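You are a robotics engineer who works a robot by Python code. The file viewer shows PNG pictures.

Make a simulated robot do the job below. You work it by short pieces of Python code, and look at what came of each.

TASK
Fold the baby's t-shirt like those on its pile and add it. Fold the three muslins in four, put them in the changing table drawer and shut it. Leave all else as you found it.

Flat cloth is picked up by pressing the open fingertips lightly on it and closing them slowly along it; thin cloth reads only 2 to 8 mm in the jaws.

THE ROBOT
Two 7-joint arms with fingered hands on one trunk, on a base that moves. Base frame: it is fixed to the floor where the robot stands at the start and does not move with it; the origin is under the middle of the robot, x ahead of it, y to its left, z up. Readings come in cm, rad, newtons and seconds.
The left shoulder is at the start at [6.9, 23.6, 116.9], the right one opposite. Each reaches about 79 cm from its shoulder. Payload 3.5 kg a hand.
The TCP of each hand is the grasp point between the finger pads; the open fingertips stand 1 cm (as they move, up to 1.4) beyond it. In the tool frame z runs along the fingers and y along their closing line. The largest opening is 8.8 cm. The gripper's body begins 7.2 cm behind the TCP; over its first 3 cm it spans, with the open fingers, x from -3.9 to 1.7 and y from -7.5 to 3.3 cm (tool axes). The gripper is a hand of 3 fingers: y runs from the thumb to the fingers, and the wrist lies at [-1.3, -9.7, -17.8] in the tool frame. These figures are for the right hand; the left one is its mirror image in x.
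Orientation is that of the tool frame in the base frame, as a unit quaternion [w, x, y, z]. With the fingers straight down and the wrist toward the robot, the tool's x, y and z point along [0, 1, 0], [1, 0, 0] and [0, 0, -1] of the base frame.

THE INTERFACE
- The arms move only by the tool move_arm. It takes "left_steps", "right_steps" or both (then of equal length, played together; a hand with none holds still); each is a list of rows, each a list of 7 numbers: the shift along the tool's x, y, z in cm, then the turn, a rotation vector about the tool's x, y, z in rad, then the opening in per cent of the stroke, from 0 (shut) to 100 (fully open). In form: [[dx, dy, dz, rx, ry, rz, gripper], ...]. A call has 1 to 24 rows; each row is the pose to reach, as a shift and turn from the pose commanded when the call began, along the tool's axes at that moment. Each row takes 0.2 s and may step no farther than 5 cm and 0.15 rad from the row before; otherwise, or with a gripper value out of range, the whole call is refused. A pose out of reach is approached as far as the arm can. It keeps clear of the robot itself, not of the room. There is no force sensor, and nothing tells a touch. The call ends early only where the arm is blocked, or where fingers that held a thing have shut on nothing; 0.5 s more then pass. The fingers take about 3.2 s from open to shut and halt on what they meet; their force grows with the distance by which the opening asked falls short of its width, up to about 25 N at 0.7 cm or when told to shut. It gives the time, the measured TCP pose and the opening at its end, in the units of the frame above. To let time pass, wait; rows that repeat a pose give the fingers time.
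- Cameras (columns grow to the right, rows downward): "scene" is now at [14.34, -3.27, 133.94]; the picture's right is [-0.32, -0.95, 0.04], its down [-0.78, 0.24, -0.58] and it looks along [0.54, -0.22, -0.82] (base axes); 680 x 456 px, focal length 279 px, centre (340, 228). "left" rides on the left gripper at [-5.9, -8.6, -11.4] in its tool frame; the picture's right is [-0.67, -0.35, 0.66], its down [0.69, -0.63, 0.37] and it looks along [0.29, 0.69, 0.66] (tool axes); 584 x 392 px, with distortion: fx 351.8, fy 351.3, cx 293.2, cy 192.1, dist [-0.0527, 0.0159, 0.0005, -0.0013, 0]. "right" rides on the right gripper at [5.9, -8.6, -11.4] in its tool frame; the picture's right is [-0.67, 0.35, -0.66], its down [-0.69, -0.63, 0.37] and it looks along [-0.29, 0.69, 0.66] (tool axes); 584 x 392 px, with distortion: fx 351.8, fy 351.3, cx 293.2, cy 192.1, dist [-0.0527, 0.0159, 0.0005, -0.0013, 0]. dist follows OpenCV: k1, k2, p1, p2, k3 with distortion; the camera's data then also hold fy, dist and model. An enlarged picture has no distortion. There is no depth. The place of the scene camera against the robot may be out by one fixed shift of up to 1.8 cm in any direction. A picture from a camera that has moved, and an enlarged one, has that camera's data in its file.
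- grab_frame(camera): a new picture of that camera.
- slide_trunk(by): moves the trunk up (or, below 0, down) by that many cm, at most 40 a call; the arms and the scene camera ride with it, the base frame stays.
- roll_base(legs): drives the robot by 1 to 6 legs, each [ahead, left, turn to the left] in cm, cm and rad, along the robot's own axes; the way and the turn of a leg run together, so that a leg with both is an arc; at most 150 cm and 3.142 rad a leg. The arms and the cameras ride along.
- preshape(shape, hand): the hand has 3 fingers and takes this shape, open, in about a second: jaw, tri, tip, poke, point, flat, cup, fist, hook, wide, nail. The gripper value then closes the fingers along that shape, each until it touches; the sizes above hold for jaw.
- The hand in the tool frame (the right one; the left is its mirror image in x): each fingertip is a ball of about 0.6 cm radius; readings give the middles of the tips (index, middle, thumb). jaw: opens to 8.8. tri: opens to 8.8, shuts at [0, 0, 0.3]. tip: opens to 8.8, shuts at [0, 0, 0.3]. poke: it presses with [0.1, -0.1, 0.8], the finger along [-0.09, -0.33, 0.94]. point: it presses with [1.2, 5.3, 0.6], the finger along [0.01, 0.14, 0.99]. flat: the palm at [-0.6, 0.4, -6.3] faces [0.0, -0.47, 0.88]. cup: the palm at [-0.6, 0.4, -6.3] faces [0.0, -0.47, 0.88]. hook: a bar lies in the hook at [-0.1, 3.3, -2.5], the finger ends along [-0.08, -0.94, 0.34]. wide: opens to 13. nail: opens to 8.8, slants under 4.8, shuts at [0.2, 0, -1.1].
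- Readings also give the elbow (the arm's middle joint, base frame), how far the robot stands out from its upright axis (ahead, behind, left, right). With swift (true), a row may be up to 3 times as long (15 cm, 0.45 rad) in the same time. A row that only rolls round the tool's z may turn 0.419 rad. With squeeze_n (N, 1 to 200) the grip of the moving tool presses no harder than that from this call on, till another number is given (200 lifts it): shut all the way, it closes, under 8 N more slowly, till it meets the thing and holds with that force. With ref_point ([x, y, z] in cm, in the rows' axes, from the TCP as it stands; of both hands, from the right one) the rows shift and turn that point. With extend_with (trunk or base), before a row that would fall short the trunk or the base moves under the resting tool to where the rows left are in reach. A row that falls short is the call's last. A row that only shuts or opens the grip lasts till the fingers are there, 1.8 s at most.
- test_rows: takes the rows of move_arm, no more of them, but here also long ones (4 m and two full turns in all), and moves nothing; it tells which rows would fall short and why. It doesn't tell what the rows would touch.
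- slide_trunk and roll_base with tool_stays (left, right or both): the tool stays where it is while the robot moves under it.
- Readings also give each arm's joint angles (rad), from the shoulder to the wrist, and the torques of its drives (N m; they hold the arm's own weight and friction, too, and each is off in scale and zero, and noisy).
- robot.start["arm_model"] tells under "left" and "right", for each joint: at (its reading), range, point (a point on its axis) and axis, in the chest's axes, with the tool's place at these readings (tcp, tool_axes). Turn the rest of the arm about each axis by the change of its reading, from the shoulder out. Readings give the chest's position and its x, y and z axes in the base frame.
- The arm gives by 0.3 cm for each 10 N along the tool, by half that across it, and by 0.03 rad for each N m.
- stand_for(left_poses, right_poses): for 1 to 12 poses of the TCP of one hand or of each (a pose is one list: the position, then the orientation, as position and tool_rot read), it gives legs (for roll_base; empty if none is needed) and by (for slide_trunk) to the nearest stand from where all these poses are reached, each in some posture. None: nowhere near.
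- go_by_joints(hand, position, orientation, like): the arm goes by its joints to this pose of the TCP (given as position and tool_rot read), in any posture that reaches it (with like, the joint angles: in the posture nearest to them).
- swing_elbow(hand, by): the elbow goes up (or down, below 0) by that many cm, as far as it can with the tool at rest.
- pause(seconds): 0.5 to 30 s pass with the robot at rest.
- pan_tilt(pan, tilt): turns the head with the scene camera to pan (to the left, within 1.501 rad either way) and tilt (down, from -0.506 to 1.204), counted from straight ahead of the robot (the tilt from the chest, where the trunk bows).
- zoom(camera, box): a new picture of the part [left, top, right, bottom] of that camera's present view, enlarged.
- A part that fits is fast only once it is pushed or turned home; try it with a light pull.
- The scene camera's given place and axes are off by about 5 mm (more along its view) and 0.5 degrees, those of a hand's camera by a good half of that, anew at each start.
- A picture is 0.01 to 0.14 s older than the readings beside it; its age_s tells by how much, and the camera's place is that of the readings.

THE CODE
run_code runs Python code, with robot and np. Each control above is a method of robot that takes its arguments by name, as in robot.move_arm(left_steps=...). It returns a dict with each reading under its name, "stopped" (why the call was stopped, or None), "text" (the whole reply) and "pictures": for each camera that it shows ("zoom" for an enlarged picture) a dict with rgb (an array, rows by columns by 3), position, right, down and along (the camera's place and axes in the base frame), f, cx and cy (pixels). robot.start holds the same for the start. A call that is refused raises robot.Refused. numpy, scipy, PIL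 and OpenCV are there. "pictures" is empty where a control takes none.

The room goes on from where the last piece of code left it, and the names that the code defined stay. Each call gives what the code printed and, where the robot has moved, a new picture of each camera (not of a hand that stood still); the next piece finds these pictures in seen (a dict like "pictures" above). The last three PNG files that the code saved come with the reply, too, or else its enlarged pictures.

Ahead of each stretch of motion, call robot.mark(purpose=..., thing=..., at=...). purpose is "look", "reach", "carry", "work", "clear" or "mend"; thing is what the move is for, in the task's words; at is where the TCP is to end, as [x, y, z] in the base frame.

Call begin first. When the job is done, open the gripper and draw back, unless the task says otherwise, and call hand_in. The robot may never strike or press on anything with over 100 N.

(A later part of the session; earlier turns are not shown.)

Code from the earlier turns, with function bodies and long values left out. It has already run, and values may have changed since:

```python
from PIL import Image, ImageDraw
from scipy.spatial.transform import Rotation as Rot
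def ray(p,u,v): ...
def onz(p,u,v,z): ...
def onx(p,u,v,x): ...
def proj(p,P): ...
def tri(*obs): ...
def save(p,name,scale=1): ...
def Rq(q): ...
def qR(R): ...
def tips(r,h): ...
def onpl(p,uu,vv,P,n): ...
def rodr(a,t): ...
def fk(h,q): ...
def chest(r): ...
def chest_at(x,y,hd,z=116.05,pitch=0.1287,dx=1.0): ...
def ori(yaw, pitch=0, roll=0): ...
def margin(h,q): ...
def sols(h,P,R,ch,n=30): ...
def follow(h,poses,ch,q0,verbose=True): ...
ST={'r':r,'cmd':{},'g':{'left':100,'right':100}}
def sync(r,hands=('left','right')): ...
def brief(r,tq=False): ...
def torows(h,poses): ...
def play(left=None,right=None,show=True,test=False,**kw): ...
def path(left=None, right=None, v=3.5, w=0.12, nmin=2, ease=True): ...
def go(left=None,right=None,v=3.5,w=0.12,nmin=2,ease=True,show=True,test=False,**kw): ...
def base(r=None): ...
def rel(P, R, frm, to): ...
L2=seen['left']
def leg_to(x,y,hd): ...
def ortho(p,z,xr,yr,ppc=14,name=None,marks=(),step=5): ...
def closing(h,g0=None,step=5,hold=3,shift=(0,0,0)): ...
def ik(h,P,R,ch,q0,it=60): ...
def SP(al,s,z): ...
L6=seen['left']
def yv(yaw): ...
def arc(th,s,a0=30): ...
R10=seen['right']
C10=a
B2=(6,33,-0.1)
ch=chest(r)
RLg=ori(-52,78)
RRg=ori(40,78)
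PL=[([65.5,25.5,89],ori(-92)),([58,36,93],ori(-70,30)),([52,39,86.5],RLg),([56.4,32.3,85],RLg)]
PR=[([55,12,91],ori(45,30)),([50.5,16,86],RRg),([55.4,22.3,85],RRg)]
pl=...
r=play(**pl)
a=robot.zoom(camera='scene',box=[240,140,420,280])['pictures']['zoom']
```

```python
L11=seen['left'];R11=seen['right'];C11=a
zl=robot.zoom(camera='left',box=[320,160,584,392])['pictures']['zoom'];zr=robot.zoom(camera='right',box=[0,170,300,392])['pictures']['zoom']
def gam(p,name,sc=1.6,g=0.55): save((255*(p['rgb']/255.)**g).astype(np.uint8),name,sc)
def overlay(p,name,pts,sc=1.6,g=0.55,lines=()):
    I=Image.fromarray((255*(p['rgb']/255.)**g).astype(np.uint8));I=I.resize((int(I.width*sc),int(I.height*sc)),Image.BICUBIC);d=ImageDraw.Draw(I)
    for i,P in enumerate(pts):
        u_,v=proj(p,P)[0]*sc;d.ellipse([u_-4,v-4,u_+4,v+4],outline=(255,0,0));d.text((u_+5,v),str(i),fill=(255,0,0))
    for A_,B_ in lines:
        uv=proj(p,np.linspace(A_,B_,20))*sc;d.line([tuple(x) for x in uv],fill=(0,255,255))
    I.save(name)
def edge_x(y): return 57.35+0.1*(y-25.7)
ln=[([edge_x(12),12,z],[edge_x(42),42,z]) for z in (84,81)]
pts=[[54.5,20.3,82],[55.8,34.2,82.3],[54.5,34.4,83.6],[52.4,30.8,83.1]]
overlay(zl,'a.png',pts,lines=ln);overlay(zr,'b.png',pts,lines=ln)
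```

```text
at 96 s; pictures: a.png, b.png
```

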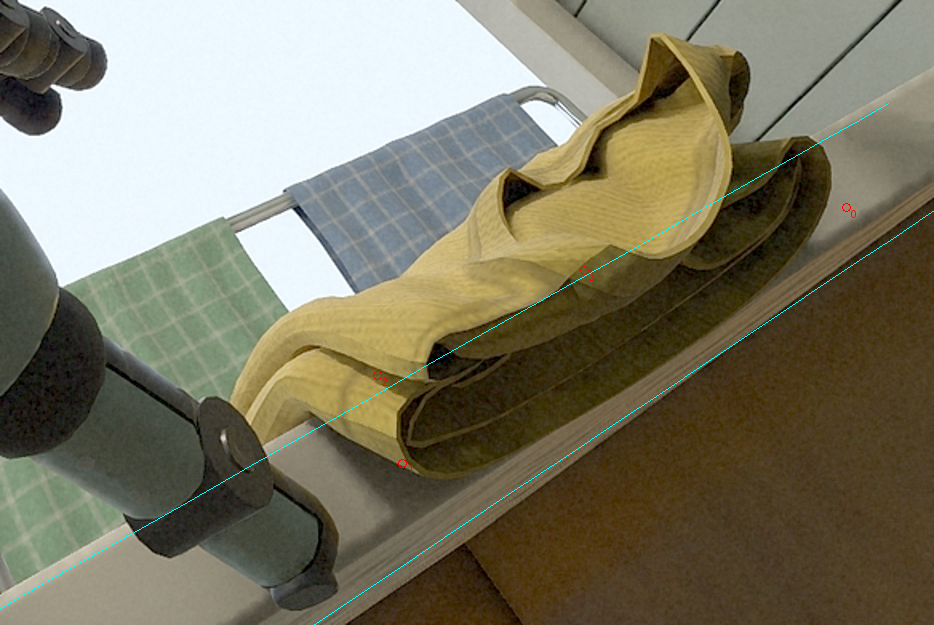

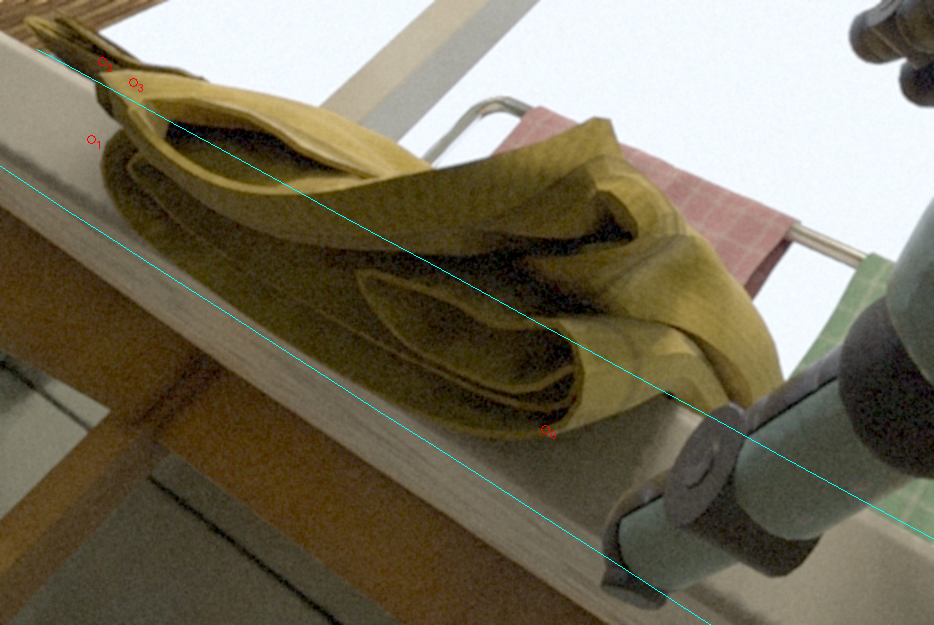

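```python
def T2(a_,b_): 
    X,e=tri((zl,a_[0]/1.6,a_[1]/1.6),(zr,b_[0]/1.6,b_[1]/1.6));return X,e,'gap %.2f'%(edge_x(X[1])-X[0])
print('flap tip',T2((692,265),(358,271)))
print('L hem',T2((400,430),(104,160)))
print('R hem',T2((830,180),(578,395)))
print('R neck',T2((653,35),(603,118)))
print('L sh',T2((430,370),(100,95)))
# lowest layer: match its two outlines by nearest rays
cl=[(410,462),(430,476),(470,472),(520,450),(570,422),(620,392),(670,358),(720,320),(770,278),(805,238),(825,200)]
cr=[(105,185),(125,220),(160,255),(210,292),(260,328),(320,368),(380,400),(440,426),(490,437),(530,435),(565,420)]
from scipy.interpolate import interp1d
f=lambda c:interp1d(np.arange(len(c)),np.array(c,float),axis=0)(np.linspace(0,len(c)-1,120))
for a_ in cl:
    best=sorted([(T2(a_,b_)) for b_ in f(cr)],key=lambda t:t[1][0])[0];print(best)
```

```text
flap tip (array([54.73, 25.6 , 82.65]), [0.01, 0.01], 'gap 2.61')
L hem (array([55.99, 33.71, 82.47]), [0.37, 0.37], 'gap 2.16')
R hem (array([54.33, 20.11, 82.71]), [0.01, 0.01], 'gap 2.46')
R neck (array([52.96, 22.61, 87.24]), [0.15, 0.15], 'gap 4.08')
L sh (array([54.37, 33.47, 83.1 ]), [0.14, 0.14], 'gap 3.76')
(array([68.  , 26.04, 83.6 ]), [0.0, 0.0], 'gap -10.62')
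(array([67.04, 26.36, 82.87]), [0.01, 0.01], 'gap -9.62')
(array([56.05, 32.9 , 81.62]), [0.01, 0.01], 'gap 2.02')
(array([63.04, 26.04, 81.9 ]), [0.0, 0.0], 'gap -5.66')
(array([54.92, 31.15, 81.35]), [0.0, 0.0], 'gap 2.97')
(array([54.18, 30.38, 81.29]), [0.0, 0.0], 'gap 3.64')
(array([53.34, 29.69, 81.27]), [0.0, 0.0], 'gap 4.41')
(array([57.57, 22.76, 81.63]), [0.0, 0.0], 'gap -0.52')
(array([56.4 , 21.73, 81.74]), [0.0, 0.0], 'gap 0.55')
(array([55.5 , 20.84, 82.  ]), [0.01, 0.01], 'gap 1.36')
(array([54.77, 20.21, 82.37]), [0.05, 0.05], 'gap 2.04')
at 96 s; pictures: none, as the robot has not moved
```

```python
sync(ST['r'])
yR,yL=22.6,31.5
r=go(left=[([edge_x(35)-3.2,35,85.0],RLg,100),([edge_x(yL)-0.5,yL,84.9],RLg,100)],right=[([edge_x(19.5)-3.2,19.7,85.0],RRg,100),([edge_x(yR)-0.5,yR,84.9],RRg,100)],v=2,show=False);brief(r,True)
for h in('left','right'): t=tips(r,h);print(h,t,edge_x(t[2,1])-t[2,0])
zl=robot.zoom(camera='left',box=[230,140,560,392])['pictures']['zoom'];zr=robot.zoom(camera='right',box=[30,140,360,392])['pictures']['zoom']
gam(zl,'a.png',1.3);gam(zr,'b.png',1.3)
```

```text
t 100.6 stopped None base [14.32, 28.92, -0.107] chest [15.15, 28.91, 116.18] out [45.0, 26.0, 30.0, 30.0]
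  l [57.48 31.61 84.88] err [ 0.05  0.11 -0.02] 0.005 w 8.49 el [18.8, 52.0, 85.7] q [-0.06 -0.02 -0.07  1.62  2.52 -1.08 -1.84] tips [[-0.56, 4.76, 0.34], [1.05, 4.95, 0.32], [0.07, -4.91, 0.15]]
    tq [4.48, -1.14, -0.78, 5.06, 0.27, -0.29, 0.22]
  r [56.54 22.63 84.91] err [0.   0.03 0.01] 0.008 w 8.17 el [14.5, 5.9, 85.6] q [-0.04 -0.02 -0.23  1.61  2.55 -0.92 -2.01] tips [[0.46, 4.78, 0.25], [-0.83, 4.96, 0.28], [-0.04, -5.06, 0.09]]
    tq [3.37, -1.53, 0.32, 4.66, 0.41, -0.29, 0.07]
left [[57.84 30.23 89.47]
 [59.12 31.21 89.66]
 [57.01 32.33 80.04]] 0.9992209226342226
right [[57.22 23.8  89.52]
 [58.1  22.86 89.69]
 [55.8  21.95 79.95]] 1.178568536899867
at 103 s; pictures: scene, right, left, a.png, b.png
```

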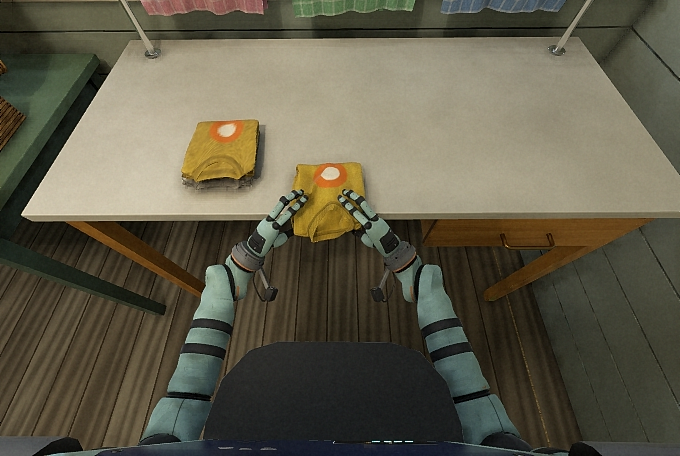

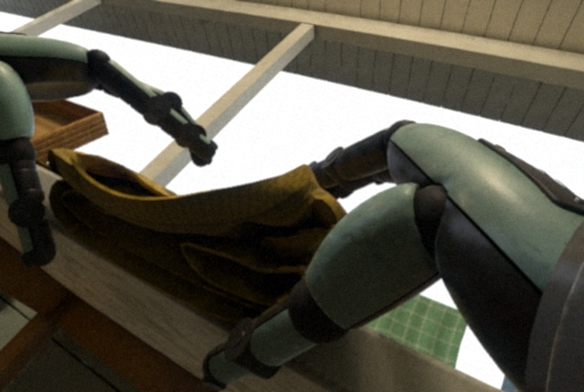

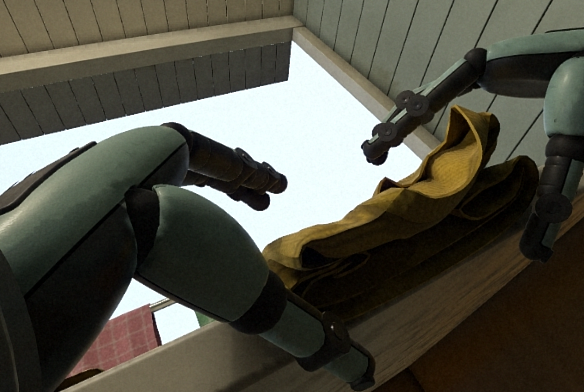

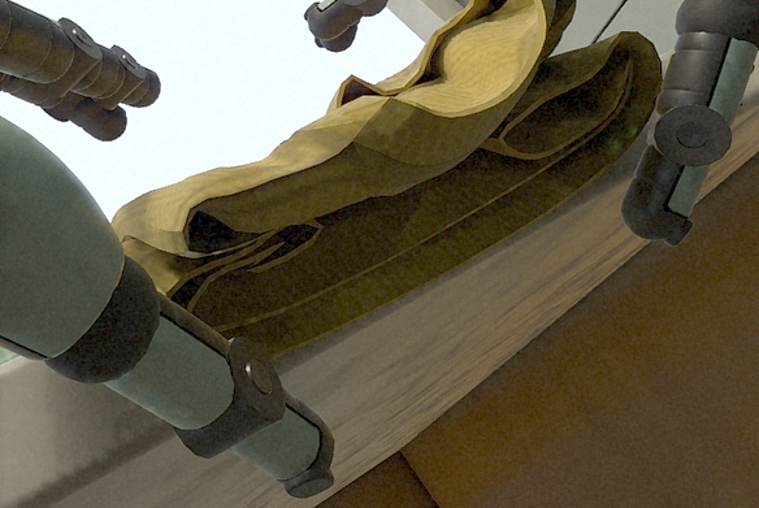

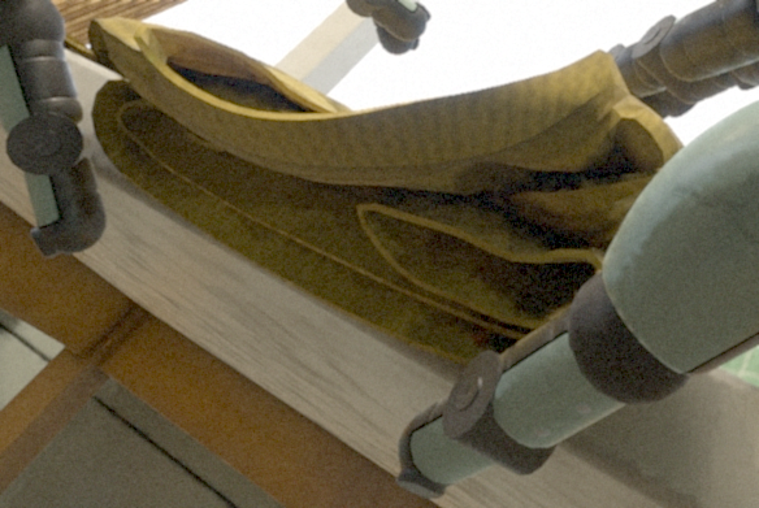

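```python
robot.mark(purpose='carry',thing="the baby's t-shirt",at=[56,22.5,85])
r=play(left=closing('left',step=6.5,hold=2,shift=(-0.65,0.3,0.2)),right=closing('right',step=6.5,hold=2,shift=(-0.55,-0.2,0.2)),show=False);brief(r,True)
for h in('left','right'): t=tips(r,h);print(h,t,edge_x(t[2,1])-t[2,0])
zl=robot.zoom(camera='left',box=[230,100,560,352])['pictures']['zoom'];zr=robot.zoom(camera='right',box=[30,100,360,352])['pictures']['zoom']
gam(zl,'a.png',1.3);gam(zr,'b.png',1.3)
a=robot.zoom(camera='scene',box=[260,150,400,260])['pictures']['zoom'];save(a,'c.png')
```

```text
t 111.9 stopped None base [14.32, 28.92, -0.107] chest [15.13, 28.91, 116.18] out [44.0, 26.0, 30.0, 29.0]
  l [56.94 31.82 85.03] err [ 0.16  0.02 -0.07] 0.005 w 0.76 el [18.2, 52.21, 85.7] q [-0.07 -0.01 -0.07  1.64  2.52 -1.08 -1.83] tips [[-0.68, 1.06, 0.45], [0.98, 0.98, 0.33], [-0.27, -0.64, 0.1]]
    tq [4.09, -1.84, -0.87, 5.06, 0.19, -0.19, 0.22]
  r [56.   22.36 85.08] err [ 0.01 -0.04 -0.02] 0.007 w 0.99 el [13.9, 5.7, 85.7] q [-0.05 -0.01 -0.23  1.63  2.54 -0.92 -2.  ] tips [[0.03, 1.11, 0.27], [-1.06, 1.05, 0.31], [-0.02, -0.58, -0.04]]
    tq [3.15, -1.28, 0.5, 4.4, 0.36, -0.22, 0.04]
left [[56.81 30.88 85.97]
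 [58.03 32.01 85.93]
 [56.71 31.68 84.38]] 1.2390717416839578
right [[56.36 22.71 86.11]
 [57.09 21.89 86.04]
 [55.89 22.24 84.52]] 1.1160586029718047
at 112 s; pictures: scene, right, left, a.png, b.png, c.png
```

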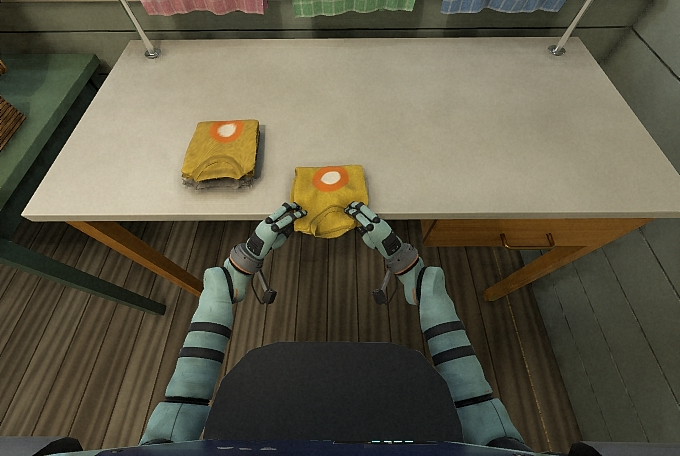

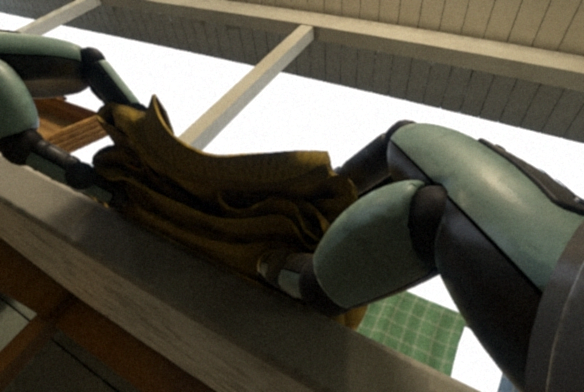

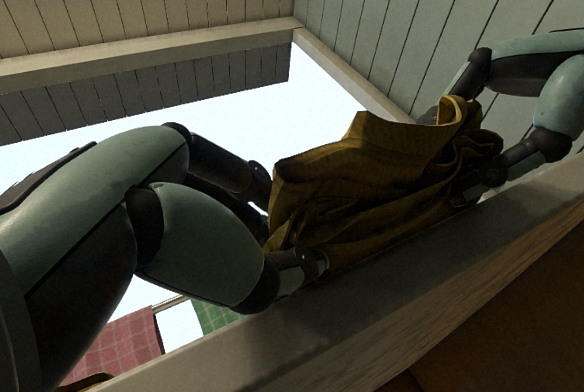

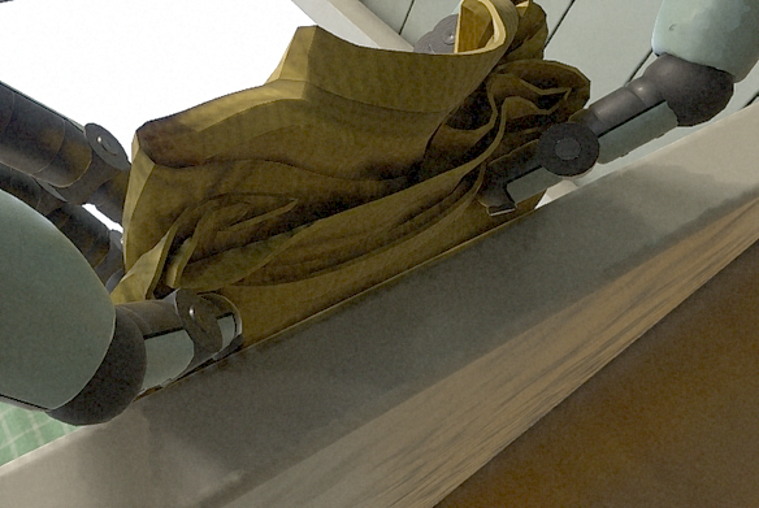

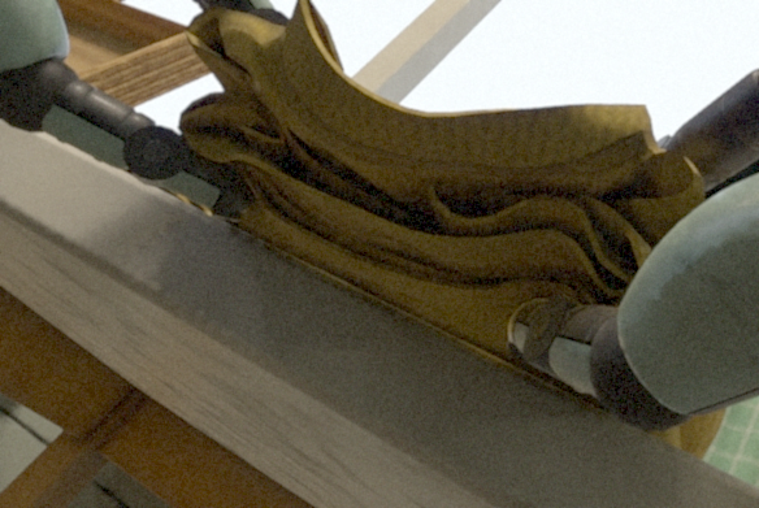

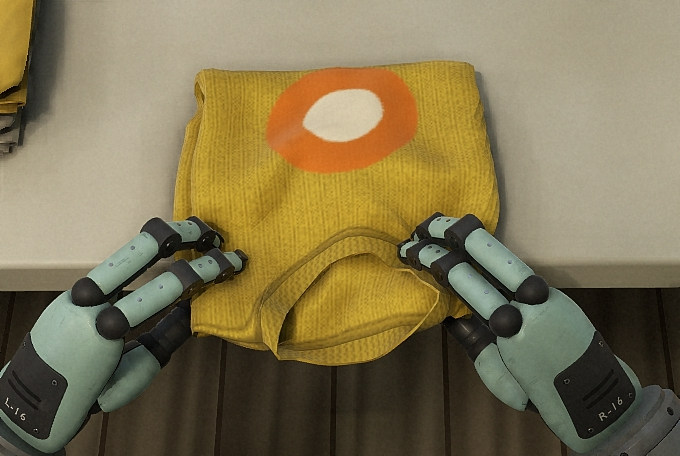

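```python
Ey=np.array([0.1,0.995,0]);Ey/=np.linalg.norm(Ey)
def tipped(R,a,b): return Rot.from_rotvec(Ey*np.radians(a))*R*Rot.from_euler('x',b,degrees=True)
RL2=tipped(RLg,22,10);RR2=tipped(RRg,22,10);print(RL2.as_matrix()[:,1:].T,RR2.as_matrix()[:,1:].T)
PL0=ST['cmd']['left'][0];PR0=ST['cmd']['right'][0]
d1=np.array([0.8,-0.1,6]);d2=np.array([4,-0.4,13]);d3=np.array([7,-0.7,18.5])
pl=path(left=[(PL0+d1,tipped(RLg,6,3)),(PL0+d2,tipped(RLg,15,7)),(PL0+d3,RL2)],right=[(PR0+d1,tipped(RRg,6,3)),(PR0+d2,tipped(RRg,15,7)),(PR0+d3,RR2)],v=2.2)
robot.mark(purpose='carry',thing="the baby's t-shirt",at=[69.3,44.2,90.3])
play(**pl,test=True)
r=play(**pl)
```

```text
[[ 0.56 -0.33  0.76]
 [ 0.38 -0.71 -0.59]] [[ 0.61  0.21  0.76]
 [ 0.52  0.61 -0.59]]
every row is in reach
left fingertips at the last pose, as now bent (base frame): [[64.0, 30.1, 104.5], [65.1, 31.2, 103.9], [63.2, 31.1, 103.1]]
right fingertips at the last pose, as now bent (base frame): [[63.8, 22.1, 104.2], [64.4, 21.4, 103.9], [62.6, 21.6, 103.1]]
t 114.7 stopped None base [14.31, 28.92, -0.107] chest [15.34, 28.9, 116.12] out [52.0, 26.0, 54.0, 51.0]
  l [ 63.78  31.17 103.6 ] err [0.   0.07 0.  ] 0.007 w 0.59 el [42.0, 74.5, 109.2] q [ 0.9   1.19 -1.    2.23  2.56  0.51 -1.29] tips [[-0.49, 0.93, 0.33], [0.76, 0.84, 0.19], [-0.17, -0.86, 0.23]]
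  r [ 63.09  21.75 103.57] err [ 0.1   0.05 -0.03] 0.008 w 0.78 el [35.8, -18.0, 106.7] q [ 0.96  1.01 -1.02  2.2   2.71  0.65 -1.56] tips [[0.68, 0.98, 0.24], [-0.95, 0.97, 0.27], [0.2, -0.65, 0.12]]
at 115 s; pictures: scene, right, left
```

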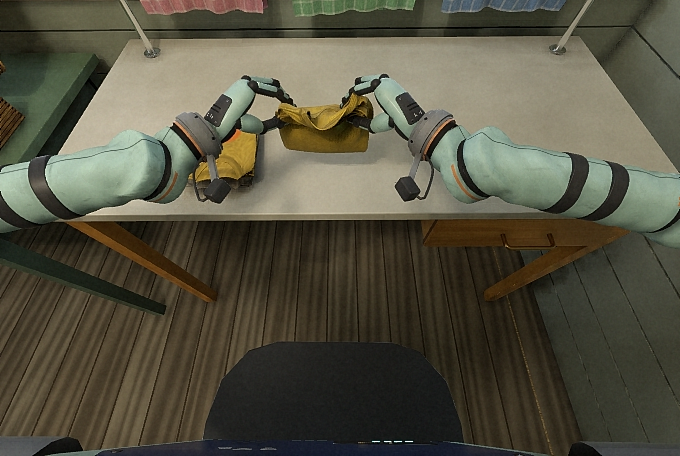

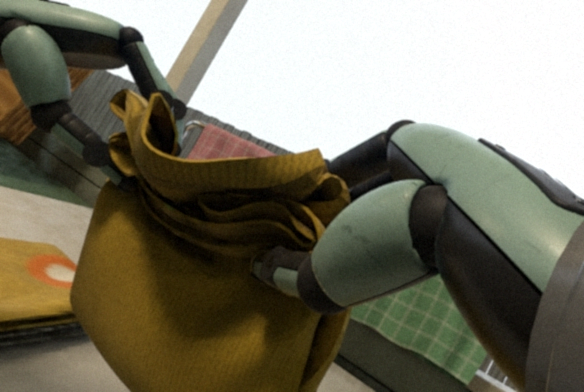

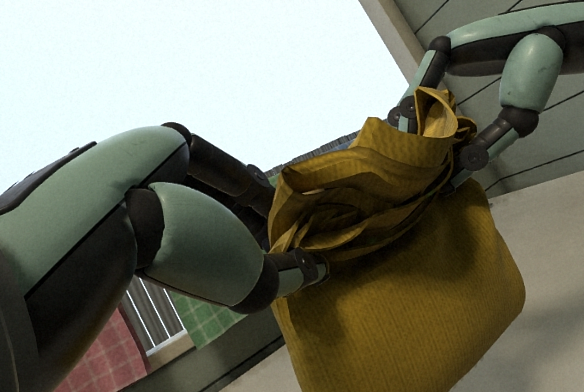

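```python
print(tri((seen['left'],524,302),(seen['scene'],366,151)),tri((seen['right'],72,305),(seen['scene'],285,148)))
r=robot.roll_base(legs=[leg_to(19,47.5,-0.055)]);sync(r);brief(r)
a=robot.zoom(camera='scene',box=[230,60,430,220])['pictures']['zoom']
```

```text
(array([64.38, 18.97, 94.07]), [0.11, 0.11]) (array([67.74, 34.11, 93.08]), [0.05, 0.05])
t 117.2 stopped None base [18.86, 47.07, -0.053] chest [19.92, 47.54, 116.13] out [52.0, 26.0, 54.0, 51.0]
  l [ 68.2   52.39 103.6 ] err [0. 0. 0.] 0.000 w 0.57 el [44.1, 94.5, 109.2] q [ 0.89  1.19 -0.99  2.23  2.56  0.5  -1.28] tips [[-0.49, 0.93, 0.33], [0.76, 0.84, 0.19], [-0.17, -0.86, 0.23]]
  r [ 67.92  42.94 103.59] err [0. 0. 0.] 0.000 w 0.72 el [42.8, 1.7, 106.7] q [ 0.95  1.01 -1.02  2.21  2.71  0.65 -1.56] tips [[0.34, 0.95, 0.28], [-0.93, 0.92, 0.16], [0.06, -0.69, 0.08]]
at 118 s; pictures: scene, right, left, 145_zoom.png
```

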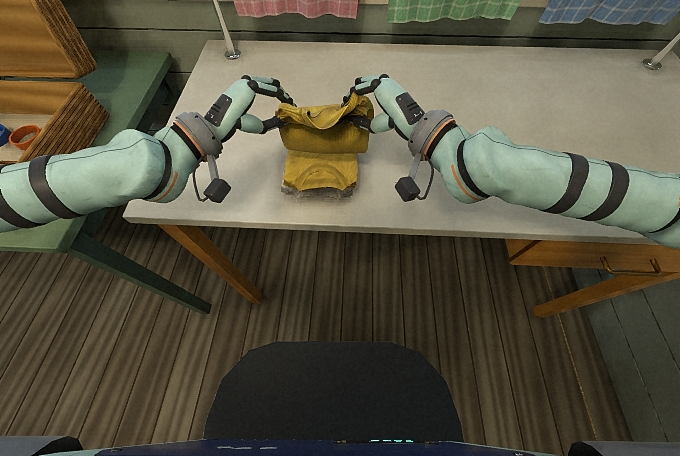

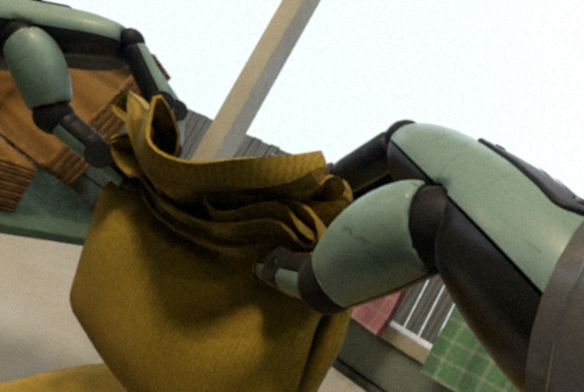

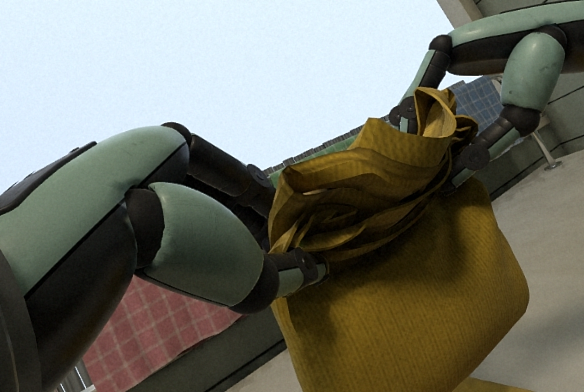

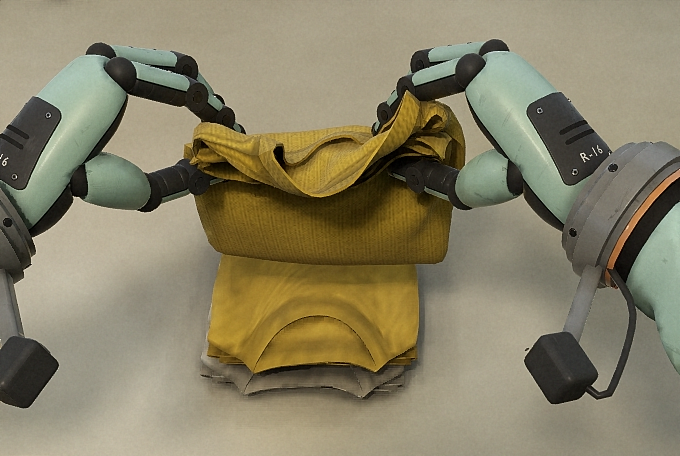

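```python
PL0,RL3=ST['cmd']['left'];PR0,RR3=ST['cmd']['right'];M0=(PL0+PR0)/2
W=[(76,48.0,103),(80.1,48.1,100.4),(76.8,48.3,98.3),(73.5,48.5,95.9),(71,48.65,93.2),(69.6,48.75,90.6)]
pl=path(left=[(PL0+np.array(w_)-M0,) for w_ in W],right=[(PR0+np.array(w_)-M0,) for w_ in W],v=1.9)
play(**pl,test=True)
r=play(**pl)
a=robot.zoom(camera='scene',box=[240,90,410,220])['pictures']['zoom']
```

```text
every row is in reach
left fingertips at the last pose, as now bent (base frame): [[70.0, 52.6, 91.3], [70.9, 53.6, 91.0], [69.2, 53.4, 90.0]]
right fingertips at the last pose, as now bent (base frame): [[69.9, 44.7, 91.3], [70.6, 43.7, 90.9], [69.0, 43.9, 90.0]]
t 121.6 stopped None base [18.86, 47.06, -0.053] chest [19.88, 47.5, 116.14] out [54.0, 26.0, 52.0, 48.0]
  l [69.74 53.47 90.63] err [-0.   -0.01  0.03] 0.003 w 0.57 el [38.1, 90.6, 96.3] q [ 0.46  0.84 -0.73  1.9   2.07  0.11 -1.03] tips [[-0.49, 0.93, 0.33], [0.76, 0.84, 0.19], [-0.17, -0.86, 0.23]]
  r [69.42 44.   90.62] err [-0.04 -0.02  0.03] 0.003 w 0.72 el [40.3, 5.4, 98.2] q [ 0.72  0.78 -1.05  1.88  2.16  0.44 -1.2 ] tips [[0.34, 0.95, 0.28], [-0.93, 0.92, 0.16], [0.06, -0.69, 0.08]]
at 122 s; pictures: scene, right, left, 149_zoom.png
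```

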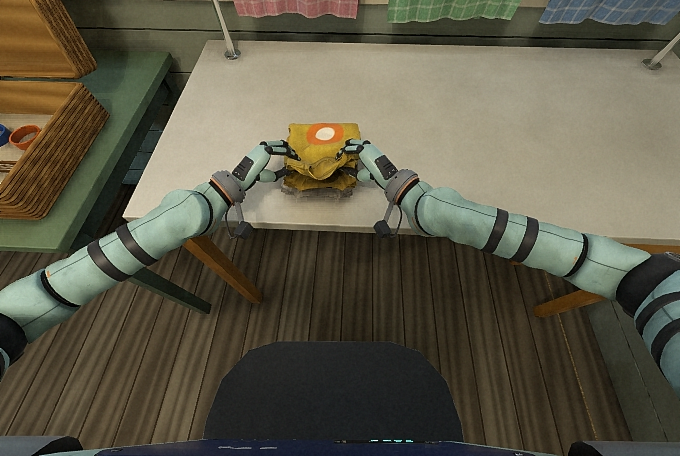

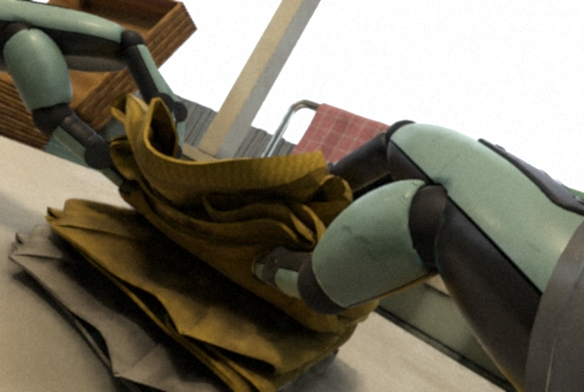

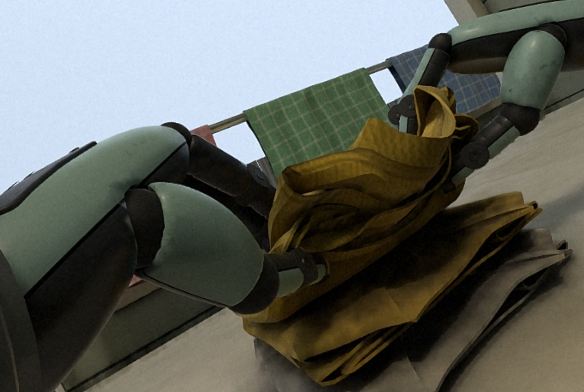

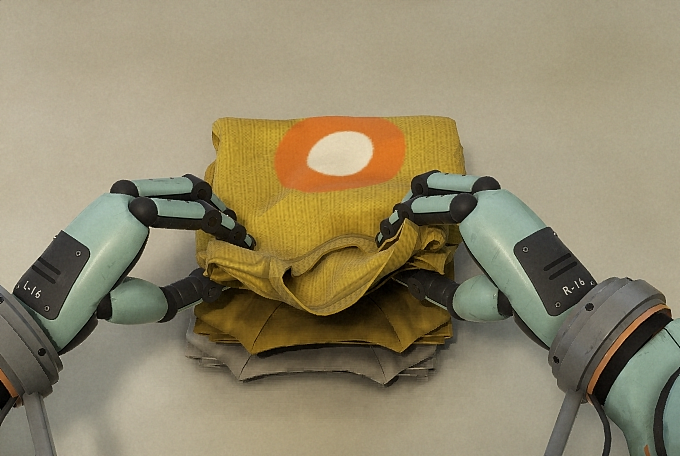

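```python
for z in (89,89.7): print(onz(a,218,119,z),onz(a,456,119,z))
print(proj(a,[[83.3,55.3,87.6],[82.7,41.5,87.6],[65.6,45,87.5],[66,53.2,87.5]]))
print(onz(a,398,352,87.5),onz(a,252,354,87.5))
```

```text
[83.22 55.5  89.  ] [82.47 40.34 89.  ]
[82.42 55.37 89.7 ] [81.68 40.44 89.7 ]
[[224.56 135.3 ]
 [436.68 134.38]
 [396.54 351.67]
 [252.27 351.77]]
[65.57 44.92 87.5 ] [65.84 53.21 87.5 ]
at 122 s; pictures: none, as the robot has not moved
```

```python
robot.mark(purpose='clear',thing="the baby's t-shirt",at=[61,35,99])
W={}
for h in('left','right'):
    P,R=ST['cmd'][h];M=R.as_matrix();zh=M[:,2]*[1,1,0];zh/=np.linalg.norm(zh);sg=1 if h=='left' else -1
    out=-zh+np.array([0,0.35*sg,0]);out/=np.linalg.norm(out)
    P1=P+M[:,1]*0.9+[0,0,-0.45]
    W[h]=[(P1,R,32),(P1+M[:,1]*0.4+out*3.5,R,42),(P1+M[:,1]*0.4+out*7+[0,0,0.8],R,45),(P1+out*10+[0,0,8],R*Rot.from_euler('x',12,degrees=True),45)]
pl=path(**W,v=1.8)
play(**pl,test=True)
r=play(**pl)
a=robot.zoom(camera='scene',box=[255,105,395,210])['pictures']['zoom']
```

```text
every row is in reach
left fingertips at the last pose, as now bent (base frame): [[66.6, 61.4, 99.4], [67.4, 62.4, 99.1], [65.6, 62.4, 98.3]]
right fingertips at the last pose, as now bent (base frame): [[65.8, 36.2, 99.3], [66.5, 35.2, 99.0], [64.8, 35.2, 98.3]]
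t 125.7 stopped None base [18.86, 47.06, -0.053] chest [19.86, 47.51, 116.08] out [51.0, 26.0, 59.0, 56.0]
  l [66.27 62.32 98.86] err [ 0.02 -0.05  0.02] 0.005 w 3.9 el [37.1, 99.1, 113.2] q [ 0.65  1.46 -0.84  2.19  2.38  0.1  -0.81] tips [[-0.52, 2.59, 0.31], [1.05, 2.62, 0.34], [0.16, -2.68, 0.23]]
  r [65.28 35.4  98.9 ] err [-0.02 -0.02  0.07] 0.003 w 3.93 el [38.8, -2.9, 114.3] q [ 1.07  1.33 -1.26  2.25  2.66  0.41 -1.2 ] tips [[0.47, 2.59, 0.27], [-0.92, 2.61, 0.29], [0.01, -2.62, 0.14]]
at 126 s; pictures: scene, right, left, 153_zoom.png
```

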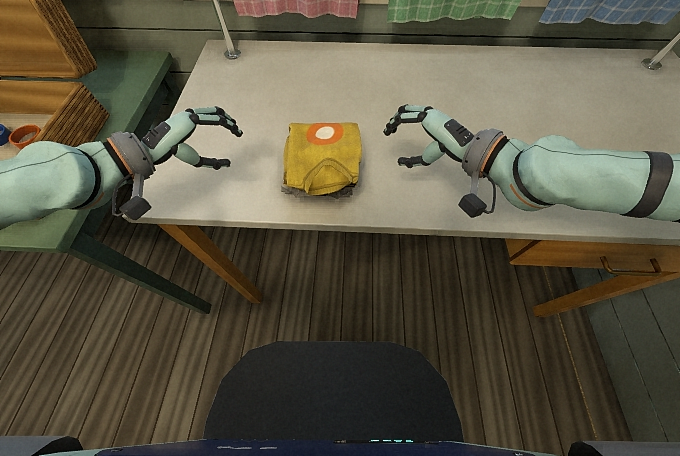

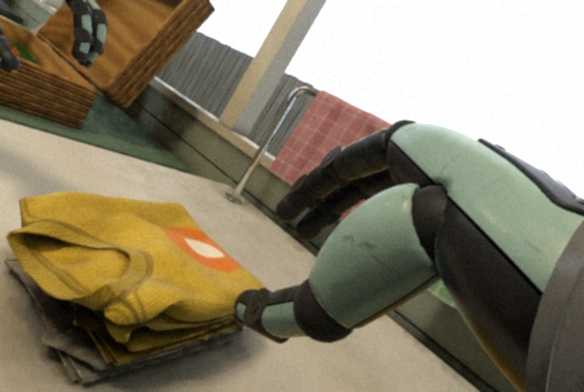

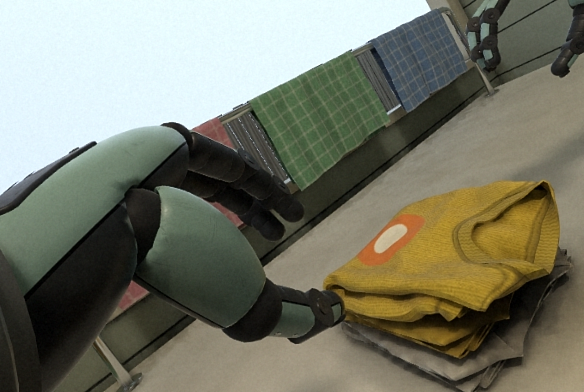

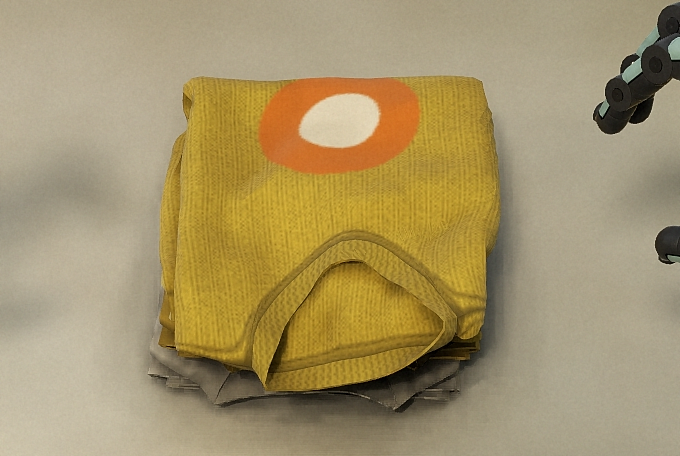

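```python
C12=a
zl=robot.zoom(camera='left',box=[300,160,584,392])['pictures']['zoom'];zr=robot.zoom(camera='right',box=[0,170,300,392])['pictures']['zoom']
save(zl,'a.png',1.4);save(zr,'b.png',1.4)
ortho(C12,90,(58,90),(34,64),ppc=20,name='c.png')
def rail(y,z=114.8): return np.array([107.2+0.0947*(y+45.26),y,z])
for pit in (0,20,35,50):
    for dz in (0,):
        P=rail(66)+[0,0,dz];R=ori(-10,pit)
        Pn,Rn=rel(P,R,(34.5,52,-0.1),base())
        print(pit,robot.test_rows(left_steps=torows('left',[(Pn,Rn,40)]))['text'].split('\n')[0])
        print('  ',robot.stand_for(left_poses=[list(map(float,P))+qR(R)],right_poses=[list(map(float,rail(39)))+qR(ori(0,pit))])['text'].replace('\n',' '))
```

```text
0 left hand would fall short: row 1 (row 1: joint 5 at its end (1 is at the shoulder); short by 6.5 cm and 0.157 rad; no clear posture reaches the last pose from here; it does with the base 20.0 cm ahead and 0.0 to the left; with extend_with the robot looks for a place from which the rows are in reach)
   legs: [[30.0, 7.5, 0.0]] by: 0.0
20 left hand would fall short: row 1 (row 1: the arm is stretched; short by 1.3 cm and 0.017 rad; no clear posture reaches the last pose from here; it does with the base 10.0 cm ahead and 0.0 to the left; it does with the tool turned by [-0.07, -0.524, 0.0] rad about the base axes; with extend_with the robot looks for a place from which the rows are in reach)
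   legs: [[30.0, 7.5, 0.0]] by: 0.0
35 left hand would fall short: row 1 (row 1: joint 3, 5 at its end (1 is at the shoulder); short by 2.3 cm and 0.052 rad; another posture of the arm reaches the last pose; with extend_with the robot looks for a place from which the rows are in reach)
   legs: [[30.0, 0.0, 0.0]] by: 0.0
50 every row is in reach
   legs: [[30.0, 0.0, 0.0]] by: 0.0
at 126 s; pictures: scene, a.png, b.png, c.png
```

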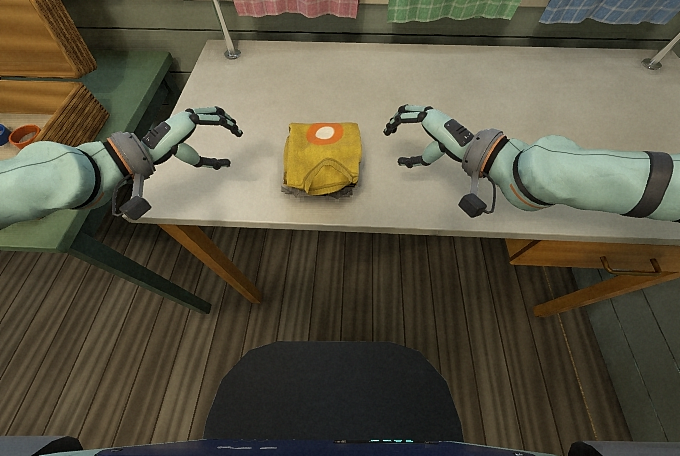

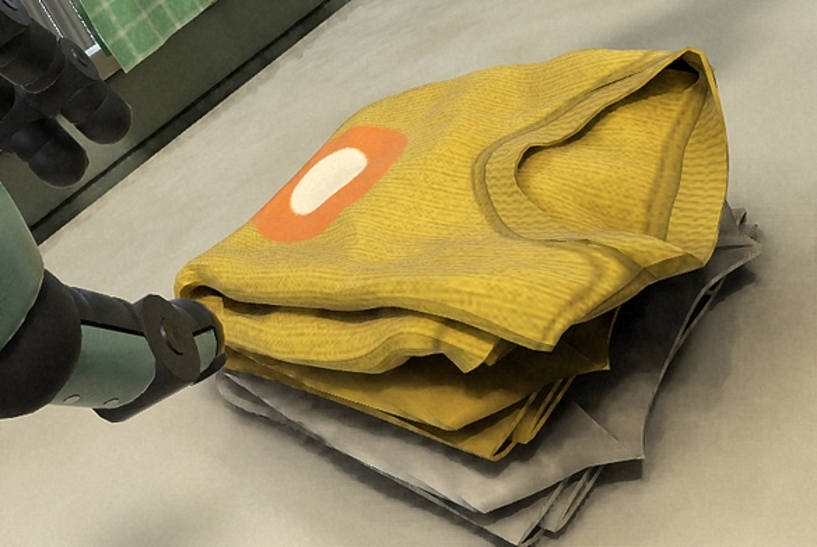

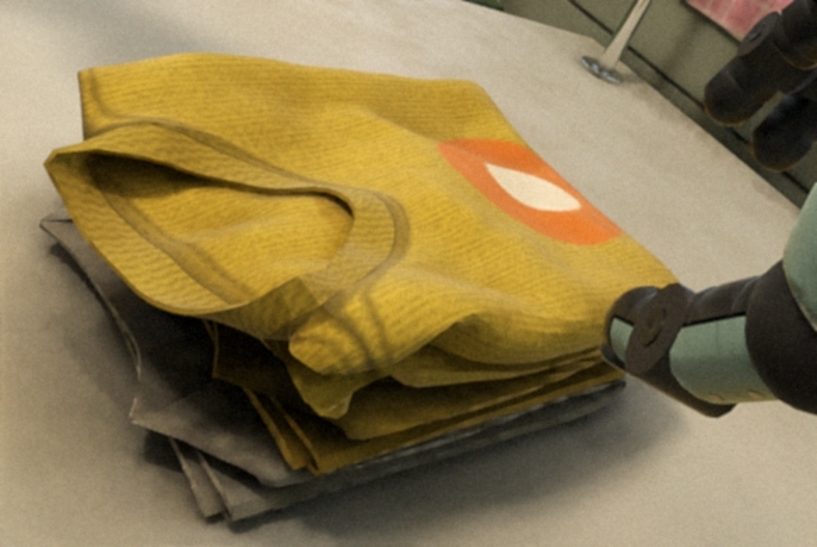

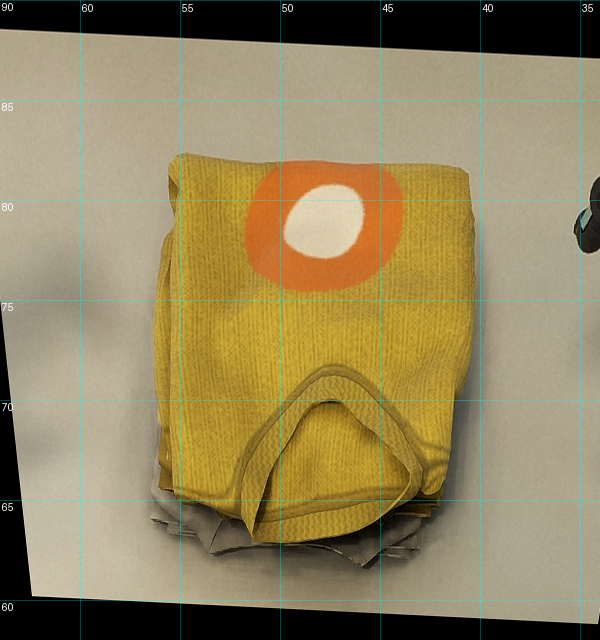

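```python
TO=np.array([54.8,0,0]);TU=np.array([0.995,-0.1,0]);TU/=np.linalg.norm(TU);TV=np.array([-TU[1],TU[0],0]);TH=np.degrees(np.arctan2(TU[1],TU[0]));print(TH)
def TP(u,v,z): return TO+u*TU+v*TV+[0,0,z]
def uv(P): d=np.array(P,float)[:2]-TO[:2];return np.array([d@TU[:2],d@TV[:2]])
def to(yaw,pitch=0,roll=0): return ori(yaw+TH,pitch,roll)
def tb(u,v,hd): P=TP(u,v,0);return (float(P[0]),float(P[1]),float(np.radians(hd+TH)))
print('rail',uv(rail(-39.4)),uv(rail(-8.2)),uv(rail(0.3)),uv(rail(30.5)),uv(rail(37.2)),uv(rail(68.3)),'pile',uv([65,41]),uv([82,40.5]),'handle',uv([53.57,-25.29]),'corner',uv([50.5,-49.7]))
SEEDS=[[1.0,0.8,-0.8,1.5,1.5,-1.3,0.2],[0.6,0.3,-0.3,2.0,1.2,-1.8,1.0],[1.0,0.8,-0.8,1.8,2.0,-1.2,-1.0],[0.4,0.1,0.3,2.0,2.0,-1.8,-1.0],[1.2,0.9,-1.0,2,1.3,-1.5,1.6]]
def best(h,P,R,ch,seeds=SEEDS):
    o=[]
    for s_ in seeds:
        q,e,el,w=ik(h,P,R,ch,s_,50)
        if e<0.1 and el[2]>95: o.append((margin(h,q),q,el))
    return max(o,key=lambda t:t[0]) if o else (-1,None,None)
res=[]
for hd in (-20,-35,-50):
  for bu in (-25,-29):
    for bv in (10,18,26,34):
        ch=chest_at(*tb(bu,bv,hd));m=[]
        for v_,z,p in [(-12,106,20),(11,86,15)]:
            m.append(best('left',TP(31.3,v_,z),to(-88,p),ch)[0]);m.append(best('right',TP(4.7,v_,z),to(-75,p),ch)[0])
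        res.append((round(min(m),2),hd,bu,bv,np.round(m,2)))
for x in sorted(res,key=lambda t:-t[0])[:12]: print(x)
```

```text
-5.739098498089606
rail [ 56.63 -33.91] [56.45 -2.57] [56.4   5.97] [56.23 36.3 ] [56.19 43.03] [56.01 74.27] pile [ 6.05 41.81] [23.01 43.02] handle [  1.31 -25.29] corner [  0.69 -49.88]
(-1, -20, -25, 10, array([ 0.94, -1.  ,  0.83, -1.  ]))
(-1, -20, -25, 18, array([ 0.8, -1. ,  1. , -1. ]))
(-1, -20, -25, 26, array([-1.  , -1.  ,  1.02, -1.  ]))
(-1, -20, -25, 34, array([-1.  , -1.  ,  0.85, -1.  ]))
(-1, -20, -29, 10, array([ 0.89,  0.02,  0.94, -1.  ]))
(-1, -20, -29, 18, array([ 0.55,  0.04,  0.91, -1.  ]))
(-1, -20, -29, 26, array([-1. , -1. ,  0.9, -1. ]))
(-1, -20, -29, 34, array([-1.  ,  0.05,  0.66, -1.  ]))
(-1, -35, -25, 10, array([ 0.88,  0.03,  0.72, -1.  ]))
(-1, -35, -25, 18, array([ 1.12,  0.02,  0.79, -1.  ]))
(-1, -35, -25, 26, array([ 0.98,  0.02,  0.9 , -1.  ]))
(-1, -35, -25, 34, array([-1.  ,  0.02,  1.09, -1.  ]))
at 126 s; pictures: none, as the robot has not moved
```

```python
# analytic-ish check: wrist centre, elbow circle, wrist bend
def swivel(h,P,R,ch):
    c,Rc=ch;sg=1 if h=='left' else -1
    sh=c+Rc@np.array([4.6,23.8*sg,0.6]);w=np.array(P)+R.apply([1.3*sg,-9.7,-17.8]);hax=R.apply([0,0.6,0.8])
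    d=np.linalg.norm(w-sh);a,b=30.1,28.7
    if d>a+b: return d,[]
    n=(w-sh)/d;x=(a*a-b*b+d*d)/(2*d);rr=np.sqrt(max(a*a-x*x,0))
    dn=np.array([0,0,-1.])+n*n[2];dn/=np.linalg.norm(dn);out=np.cross(dn,n)*(-sg)
    if out@(Rc[:,1]*sg)<0: out=-out
    o=[]
    for ph in (0,30,60,90,120):
        el=sh+n*x+rr*(np.cos(np.radians(ph))*dn+np.sin(np.radians(ph))*out);f=(w-el)/b
        o.append((ph,int(np.degrees(np.arccos(f@hax))),el.round(0)))
    return d,o
for hd,bu,bv in [(-35,-26,22),(-50,-26,28),(-60,-26,30)]:
    ch=chest_at(*tb(bu,bv,hd));print('stand',hd,bu,bv)
    for v_,z,p in [(-12,106,25),(11,86,25)]:
        for h,u_,ps in(('left',31.3,-90),('right',4.7,-75)):
            d,o=swivel(h,TP(u_,v_,z),to(ps,p),ch);print('  ',h,v_,'d %.0f'%d,[(a,b) for a,b,c in o],o[2][2] if o else None)
```

```text
stand -35 -26 22
   left -12 d 53 [(0, 74), (30, 63), (60, 50), (90, 37), (120, 30)] [ 78.  27. 111.]
   right -12 d 35 [(0, 110), (30, 130), (60, 140), (90, 132), (120, 112)] [ 39. -17. 105.]
   left 11 d 46 [(0, 85), (30, 67), (60, 48), (90, 31), (120, 27)] [73. 47. 98.]
   right 11 d 48 [(0, 117), (30, 131), (60, 135), (90, 127), (120, 111)] [44.  1. 99.]
stand -50 -26 28
   left -12 d 51 [(0, 76), (30, 63), (60, 48), (90, 33), (120, 23)] [ 81.  28. 110.]
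   right -12 d 40 [(0, 99), (30, 114), (60, 120), (90, 113), (120, 98)] [ 32. -11. 106.]
   left 11 d 43 [(0, 85), (30, 65), (60, 44), (90, 25), (120, 20)] [76. 49. 97.]
   right 11 d 48 [(0, 105), (30, 118), (60, 124), (90, 119), (120, 105)] [38.  4. 99.]
stand -60 -26 30
   left -12 d 48 [(0, 79), (30, 66), (60, 49), (90, 31), (120, 19)] [ 83.  28. 109.]
   right -12 d 44 [(0, 92), (30, 105), (60, 109), (90, 103), (120, 90)] [ 29.  -6. 107.]
   left 11 d 41 [(0, 87), (30, 67), (60, 45), (90, 24), (120, 19)] [76. 49. 97.]
   right 11 d 49 [(0, 98), (30, 110), (60, 116), (90, 112), (120, 100)] [35.  7. 99.]
at 126 s; pictures: none, as the robot has not moved
```

```python
for hd,bu,bv in [(-25,-27,16),(-35,-27,20),(-45,-27,24)]:
    ch=chest_at(*tb(bu,bv,hd));print('stand',hd,bu,bv)
    for v_,z,p in [(-12,106,15),(11,86,10)]:
        for h,u_,ps,ro in(('left',31.3,-88,0),('right',4.7,-78,42)):
            d,o=swivel(h,TP(u_,v_,z),to(ps,p,ro),ch);print('  ',h,v_,'d %.0f'%d,[(a,b) for a,b,c in o],o[1][2] if o else None)
ch=chest_at(*tb(-22.5,58.6,0))
for p in (25,30,35):
    for h,v_,ro in(('left',72,-15),('right',45.3,42)):
        d,o=swivel(h,TP(56.1,v_,114.8),to(0,p,ro),ch);print(p,h,'d %.1f'%d,[(a,b) for a,b,c in o])
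# the column's front, from two hand-camera silhouettes (robot frame)
def robf(P,b): return Rot.from_euler('z',-b[2]).apply(np.array(P)-[b[0],b[1],0])
for p,b_,uvs in [(L2,(0.1,0.11,-0.002),[(495,70),(520,130),(540,175),(556,205)]),(L6,(31.35,20.91,0.33),[(463,58),(490,112),(520,172),(545,222)])]:
    o=robf(p['position'],b_);ds=[Rot.from_euler('z',-b_[2]).apply(ray(p,*q)[1]) for q in uvs]
    n=np.cross(ds[0],ds[-1]);n/=np.linalg.norm(n);print('cam',o,'plane n',n,[ (z,round(float((n@o-n[2]*z)/np.hypot(*n[:2])),1)) for z in (60,72,84)],n[:2]/np.hypot(*n[:2]))
```

```text
stand -25 -27 16
   left -12 d 55 [(0, 79), (30, 71), (60, 61), (90, 51), (120, 44)] [ 71.  20. 110.]
   right -12 d 22 [(0, 102), (30, 121), (60, 130), (90, 123), (120, 105)] [ 36. -16.  92.]
   left 11 d 48 [(0, 91), (30, 77), (60, 59), (90, 42), (120, 30)] [67. 37. 94.]
   right 11 d 40 [(0, 101), (30, 118), (60, 126), (90, 121), (120, 105)] [36. -5. 90.]
stand -35 -27 20
   left -12 d 53 [(0, 81), (30, 72), (60, 60), (90, 47), (120, 38)] [ 74.  21. 108.]
   right -12 d 26 [(0, 96), (30, 110), (60, 114), (90, 107), (120, 92)] [ 31. -14.  93.]
   left 11 d 45 [(0, 92), (30, 76), (60, 57), (90, 38), (120, 24)] [69. 39. 93.]
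   right 11 d 40 [(0, 92), (30, 109), (60, 118), (90, 115), (120, 101)] [32. -3. 89.]
stand -45 -27 24
   left -12 d 52 [(0, 83), (30, 73), (60, 59), (90, 45), (120, 34)] [ 76.  21. 107.]
   right -12 d 30 [(0, 88), (30, 98), (60, 99), (90, 92), (120, 79)] [ 27. -10.  94.]
   left 11 d 43 [(0, 93), (30, 76), (60, 56), (90, 35), (120, 19)] [70. 40. 92.]
   right 11 d 39 [(0, 82), (30, 99), (60, 108), (90, 107), (120, 96)] [27.  0. 89.]
25 left d 58.1 [(0, 46), (30, 44), (60, 40), (90, 36), (120, 31)]
25 right d 59.3 []
30 left d 56.9 [(0, 45), (30, 42), (60, 37), (90, 30), (120, 23)]
30 right d 58.6 [(0, 41), (30, 38), (60, 36), (90, 34), (120, 34)]
35 left d 55.9 [(0, 43), (30, 39), (60, 33), (90, 25), (120, 16)]
35 right d 58.1 [(0, 40), (30, 35), (60, 31), (90, 27), (120, 27)]
cam [ 29.31   7.08 111.35] plane n [ 0.84 -0.54 -0.  ] [(60, 20.6), (72, 20.6), (84, 20.7)] [ 0.84 -0.54]
cam [ 28.23  -0.6  104.42] plane n [ 0.69 -0.72  0.01] [(60, 20.4), (72, 20.3), (84, 20.1)] [ 0.69 -0.72]
at 126 s; pictures: none, as the robot has not moved
```

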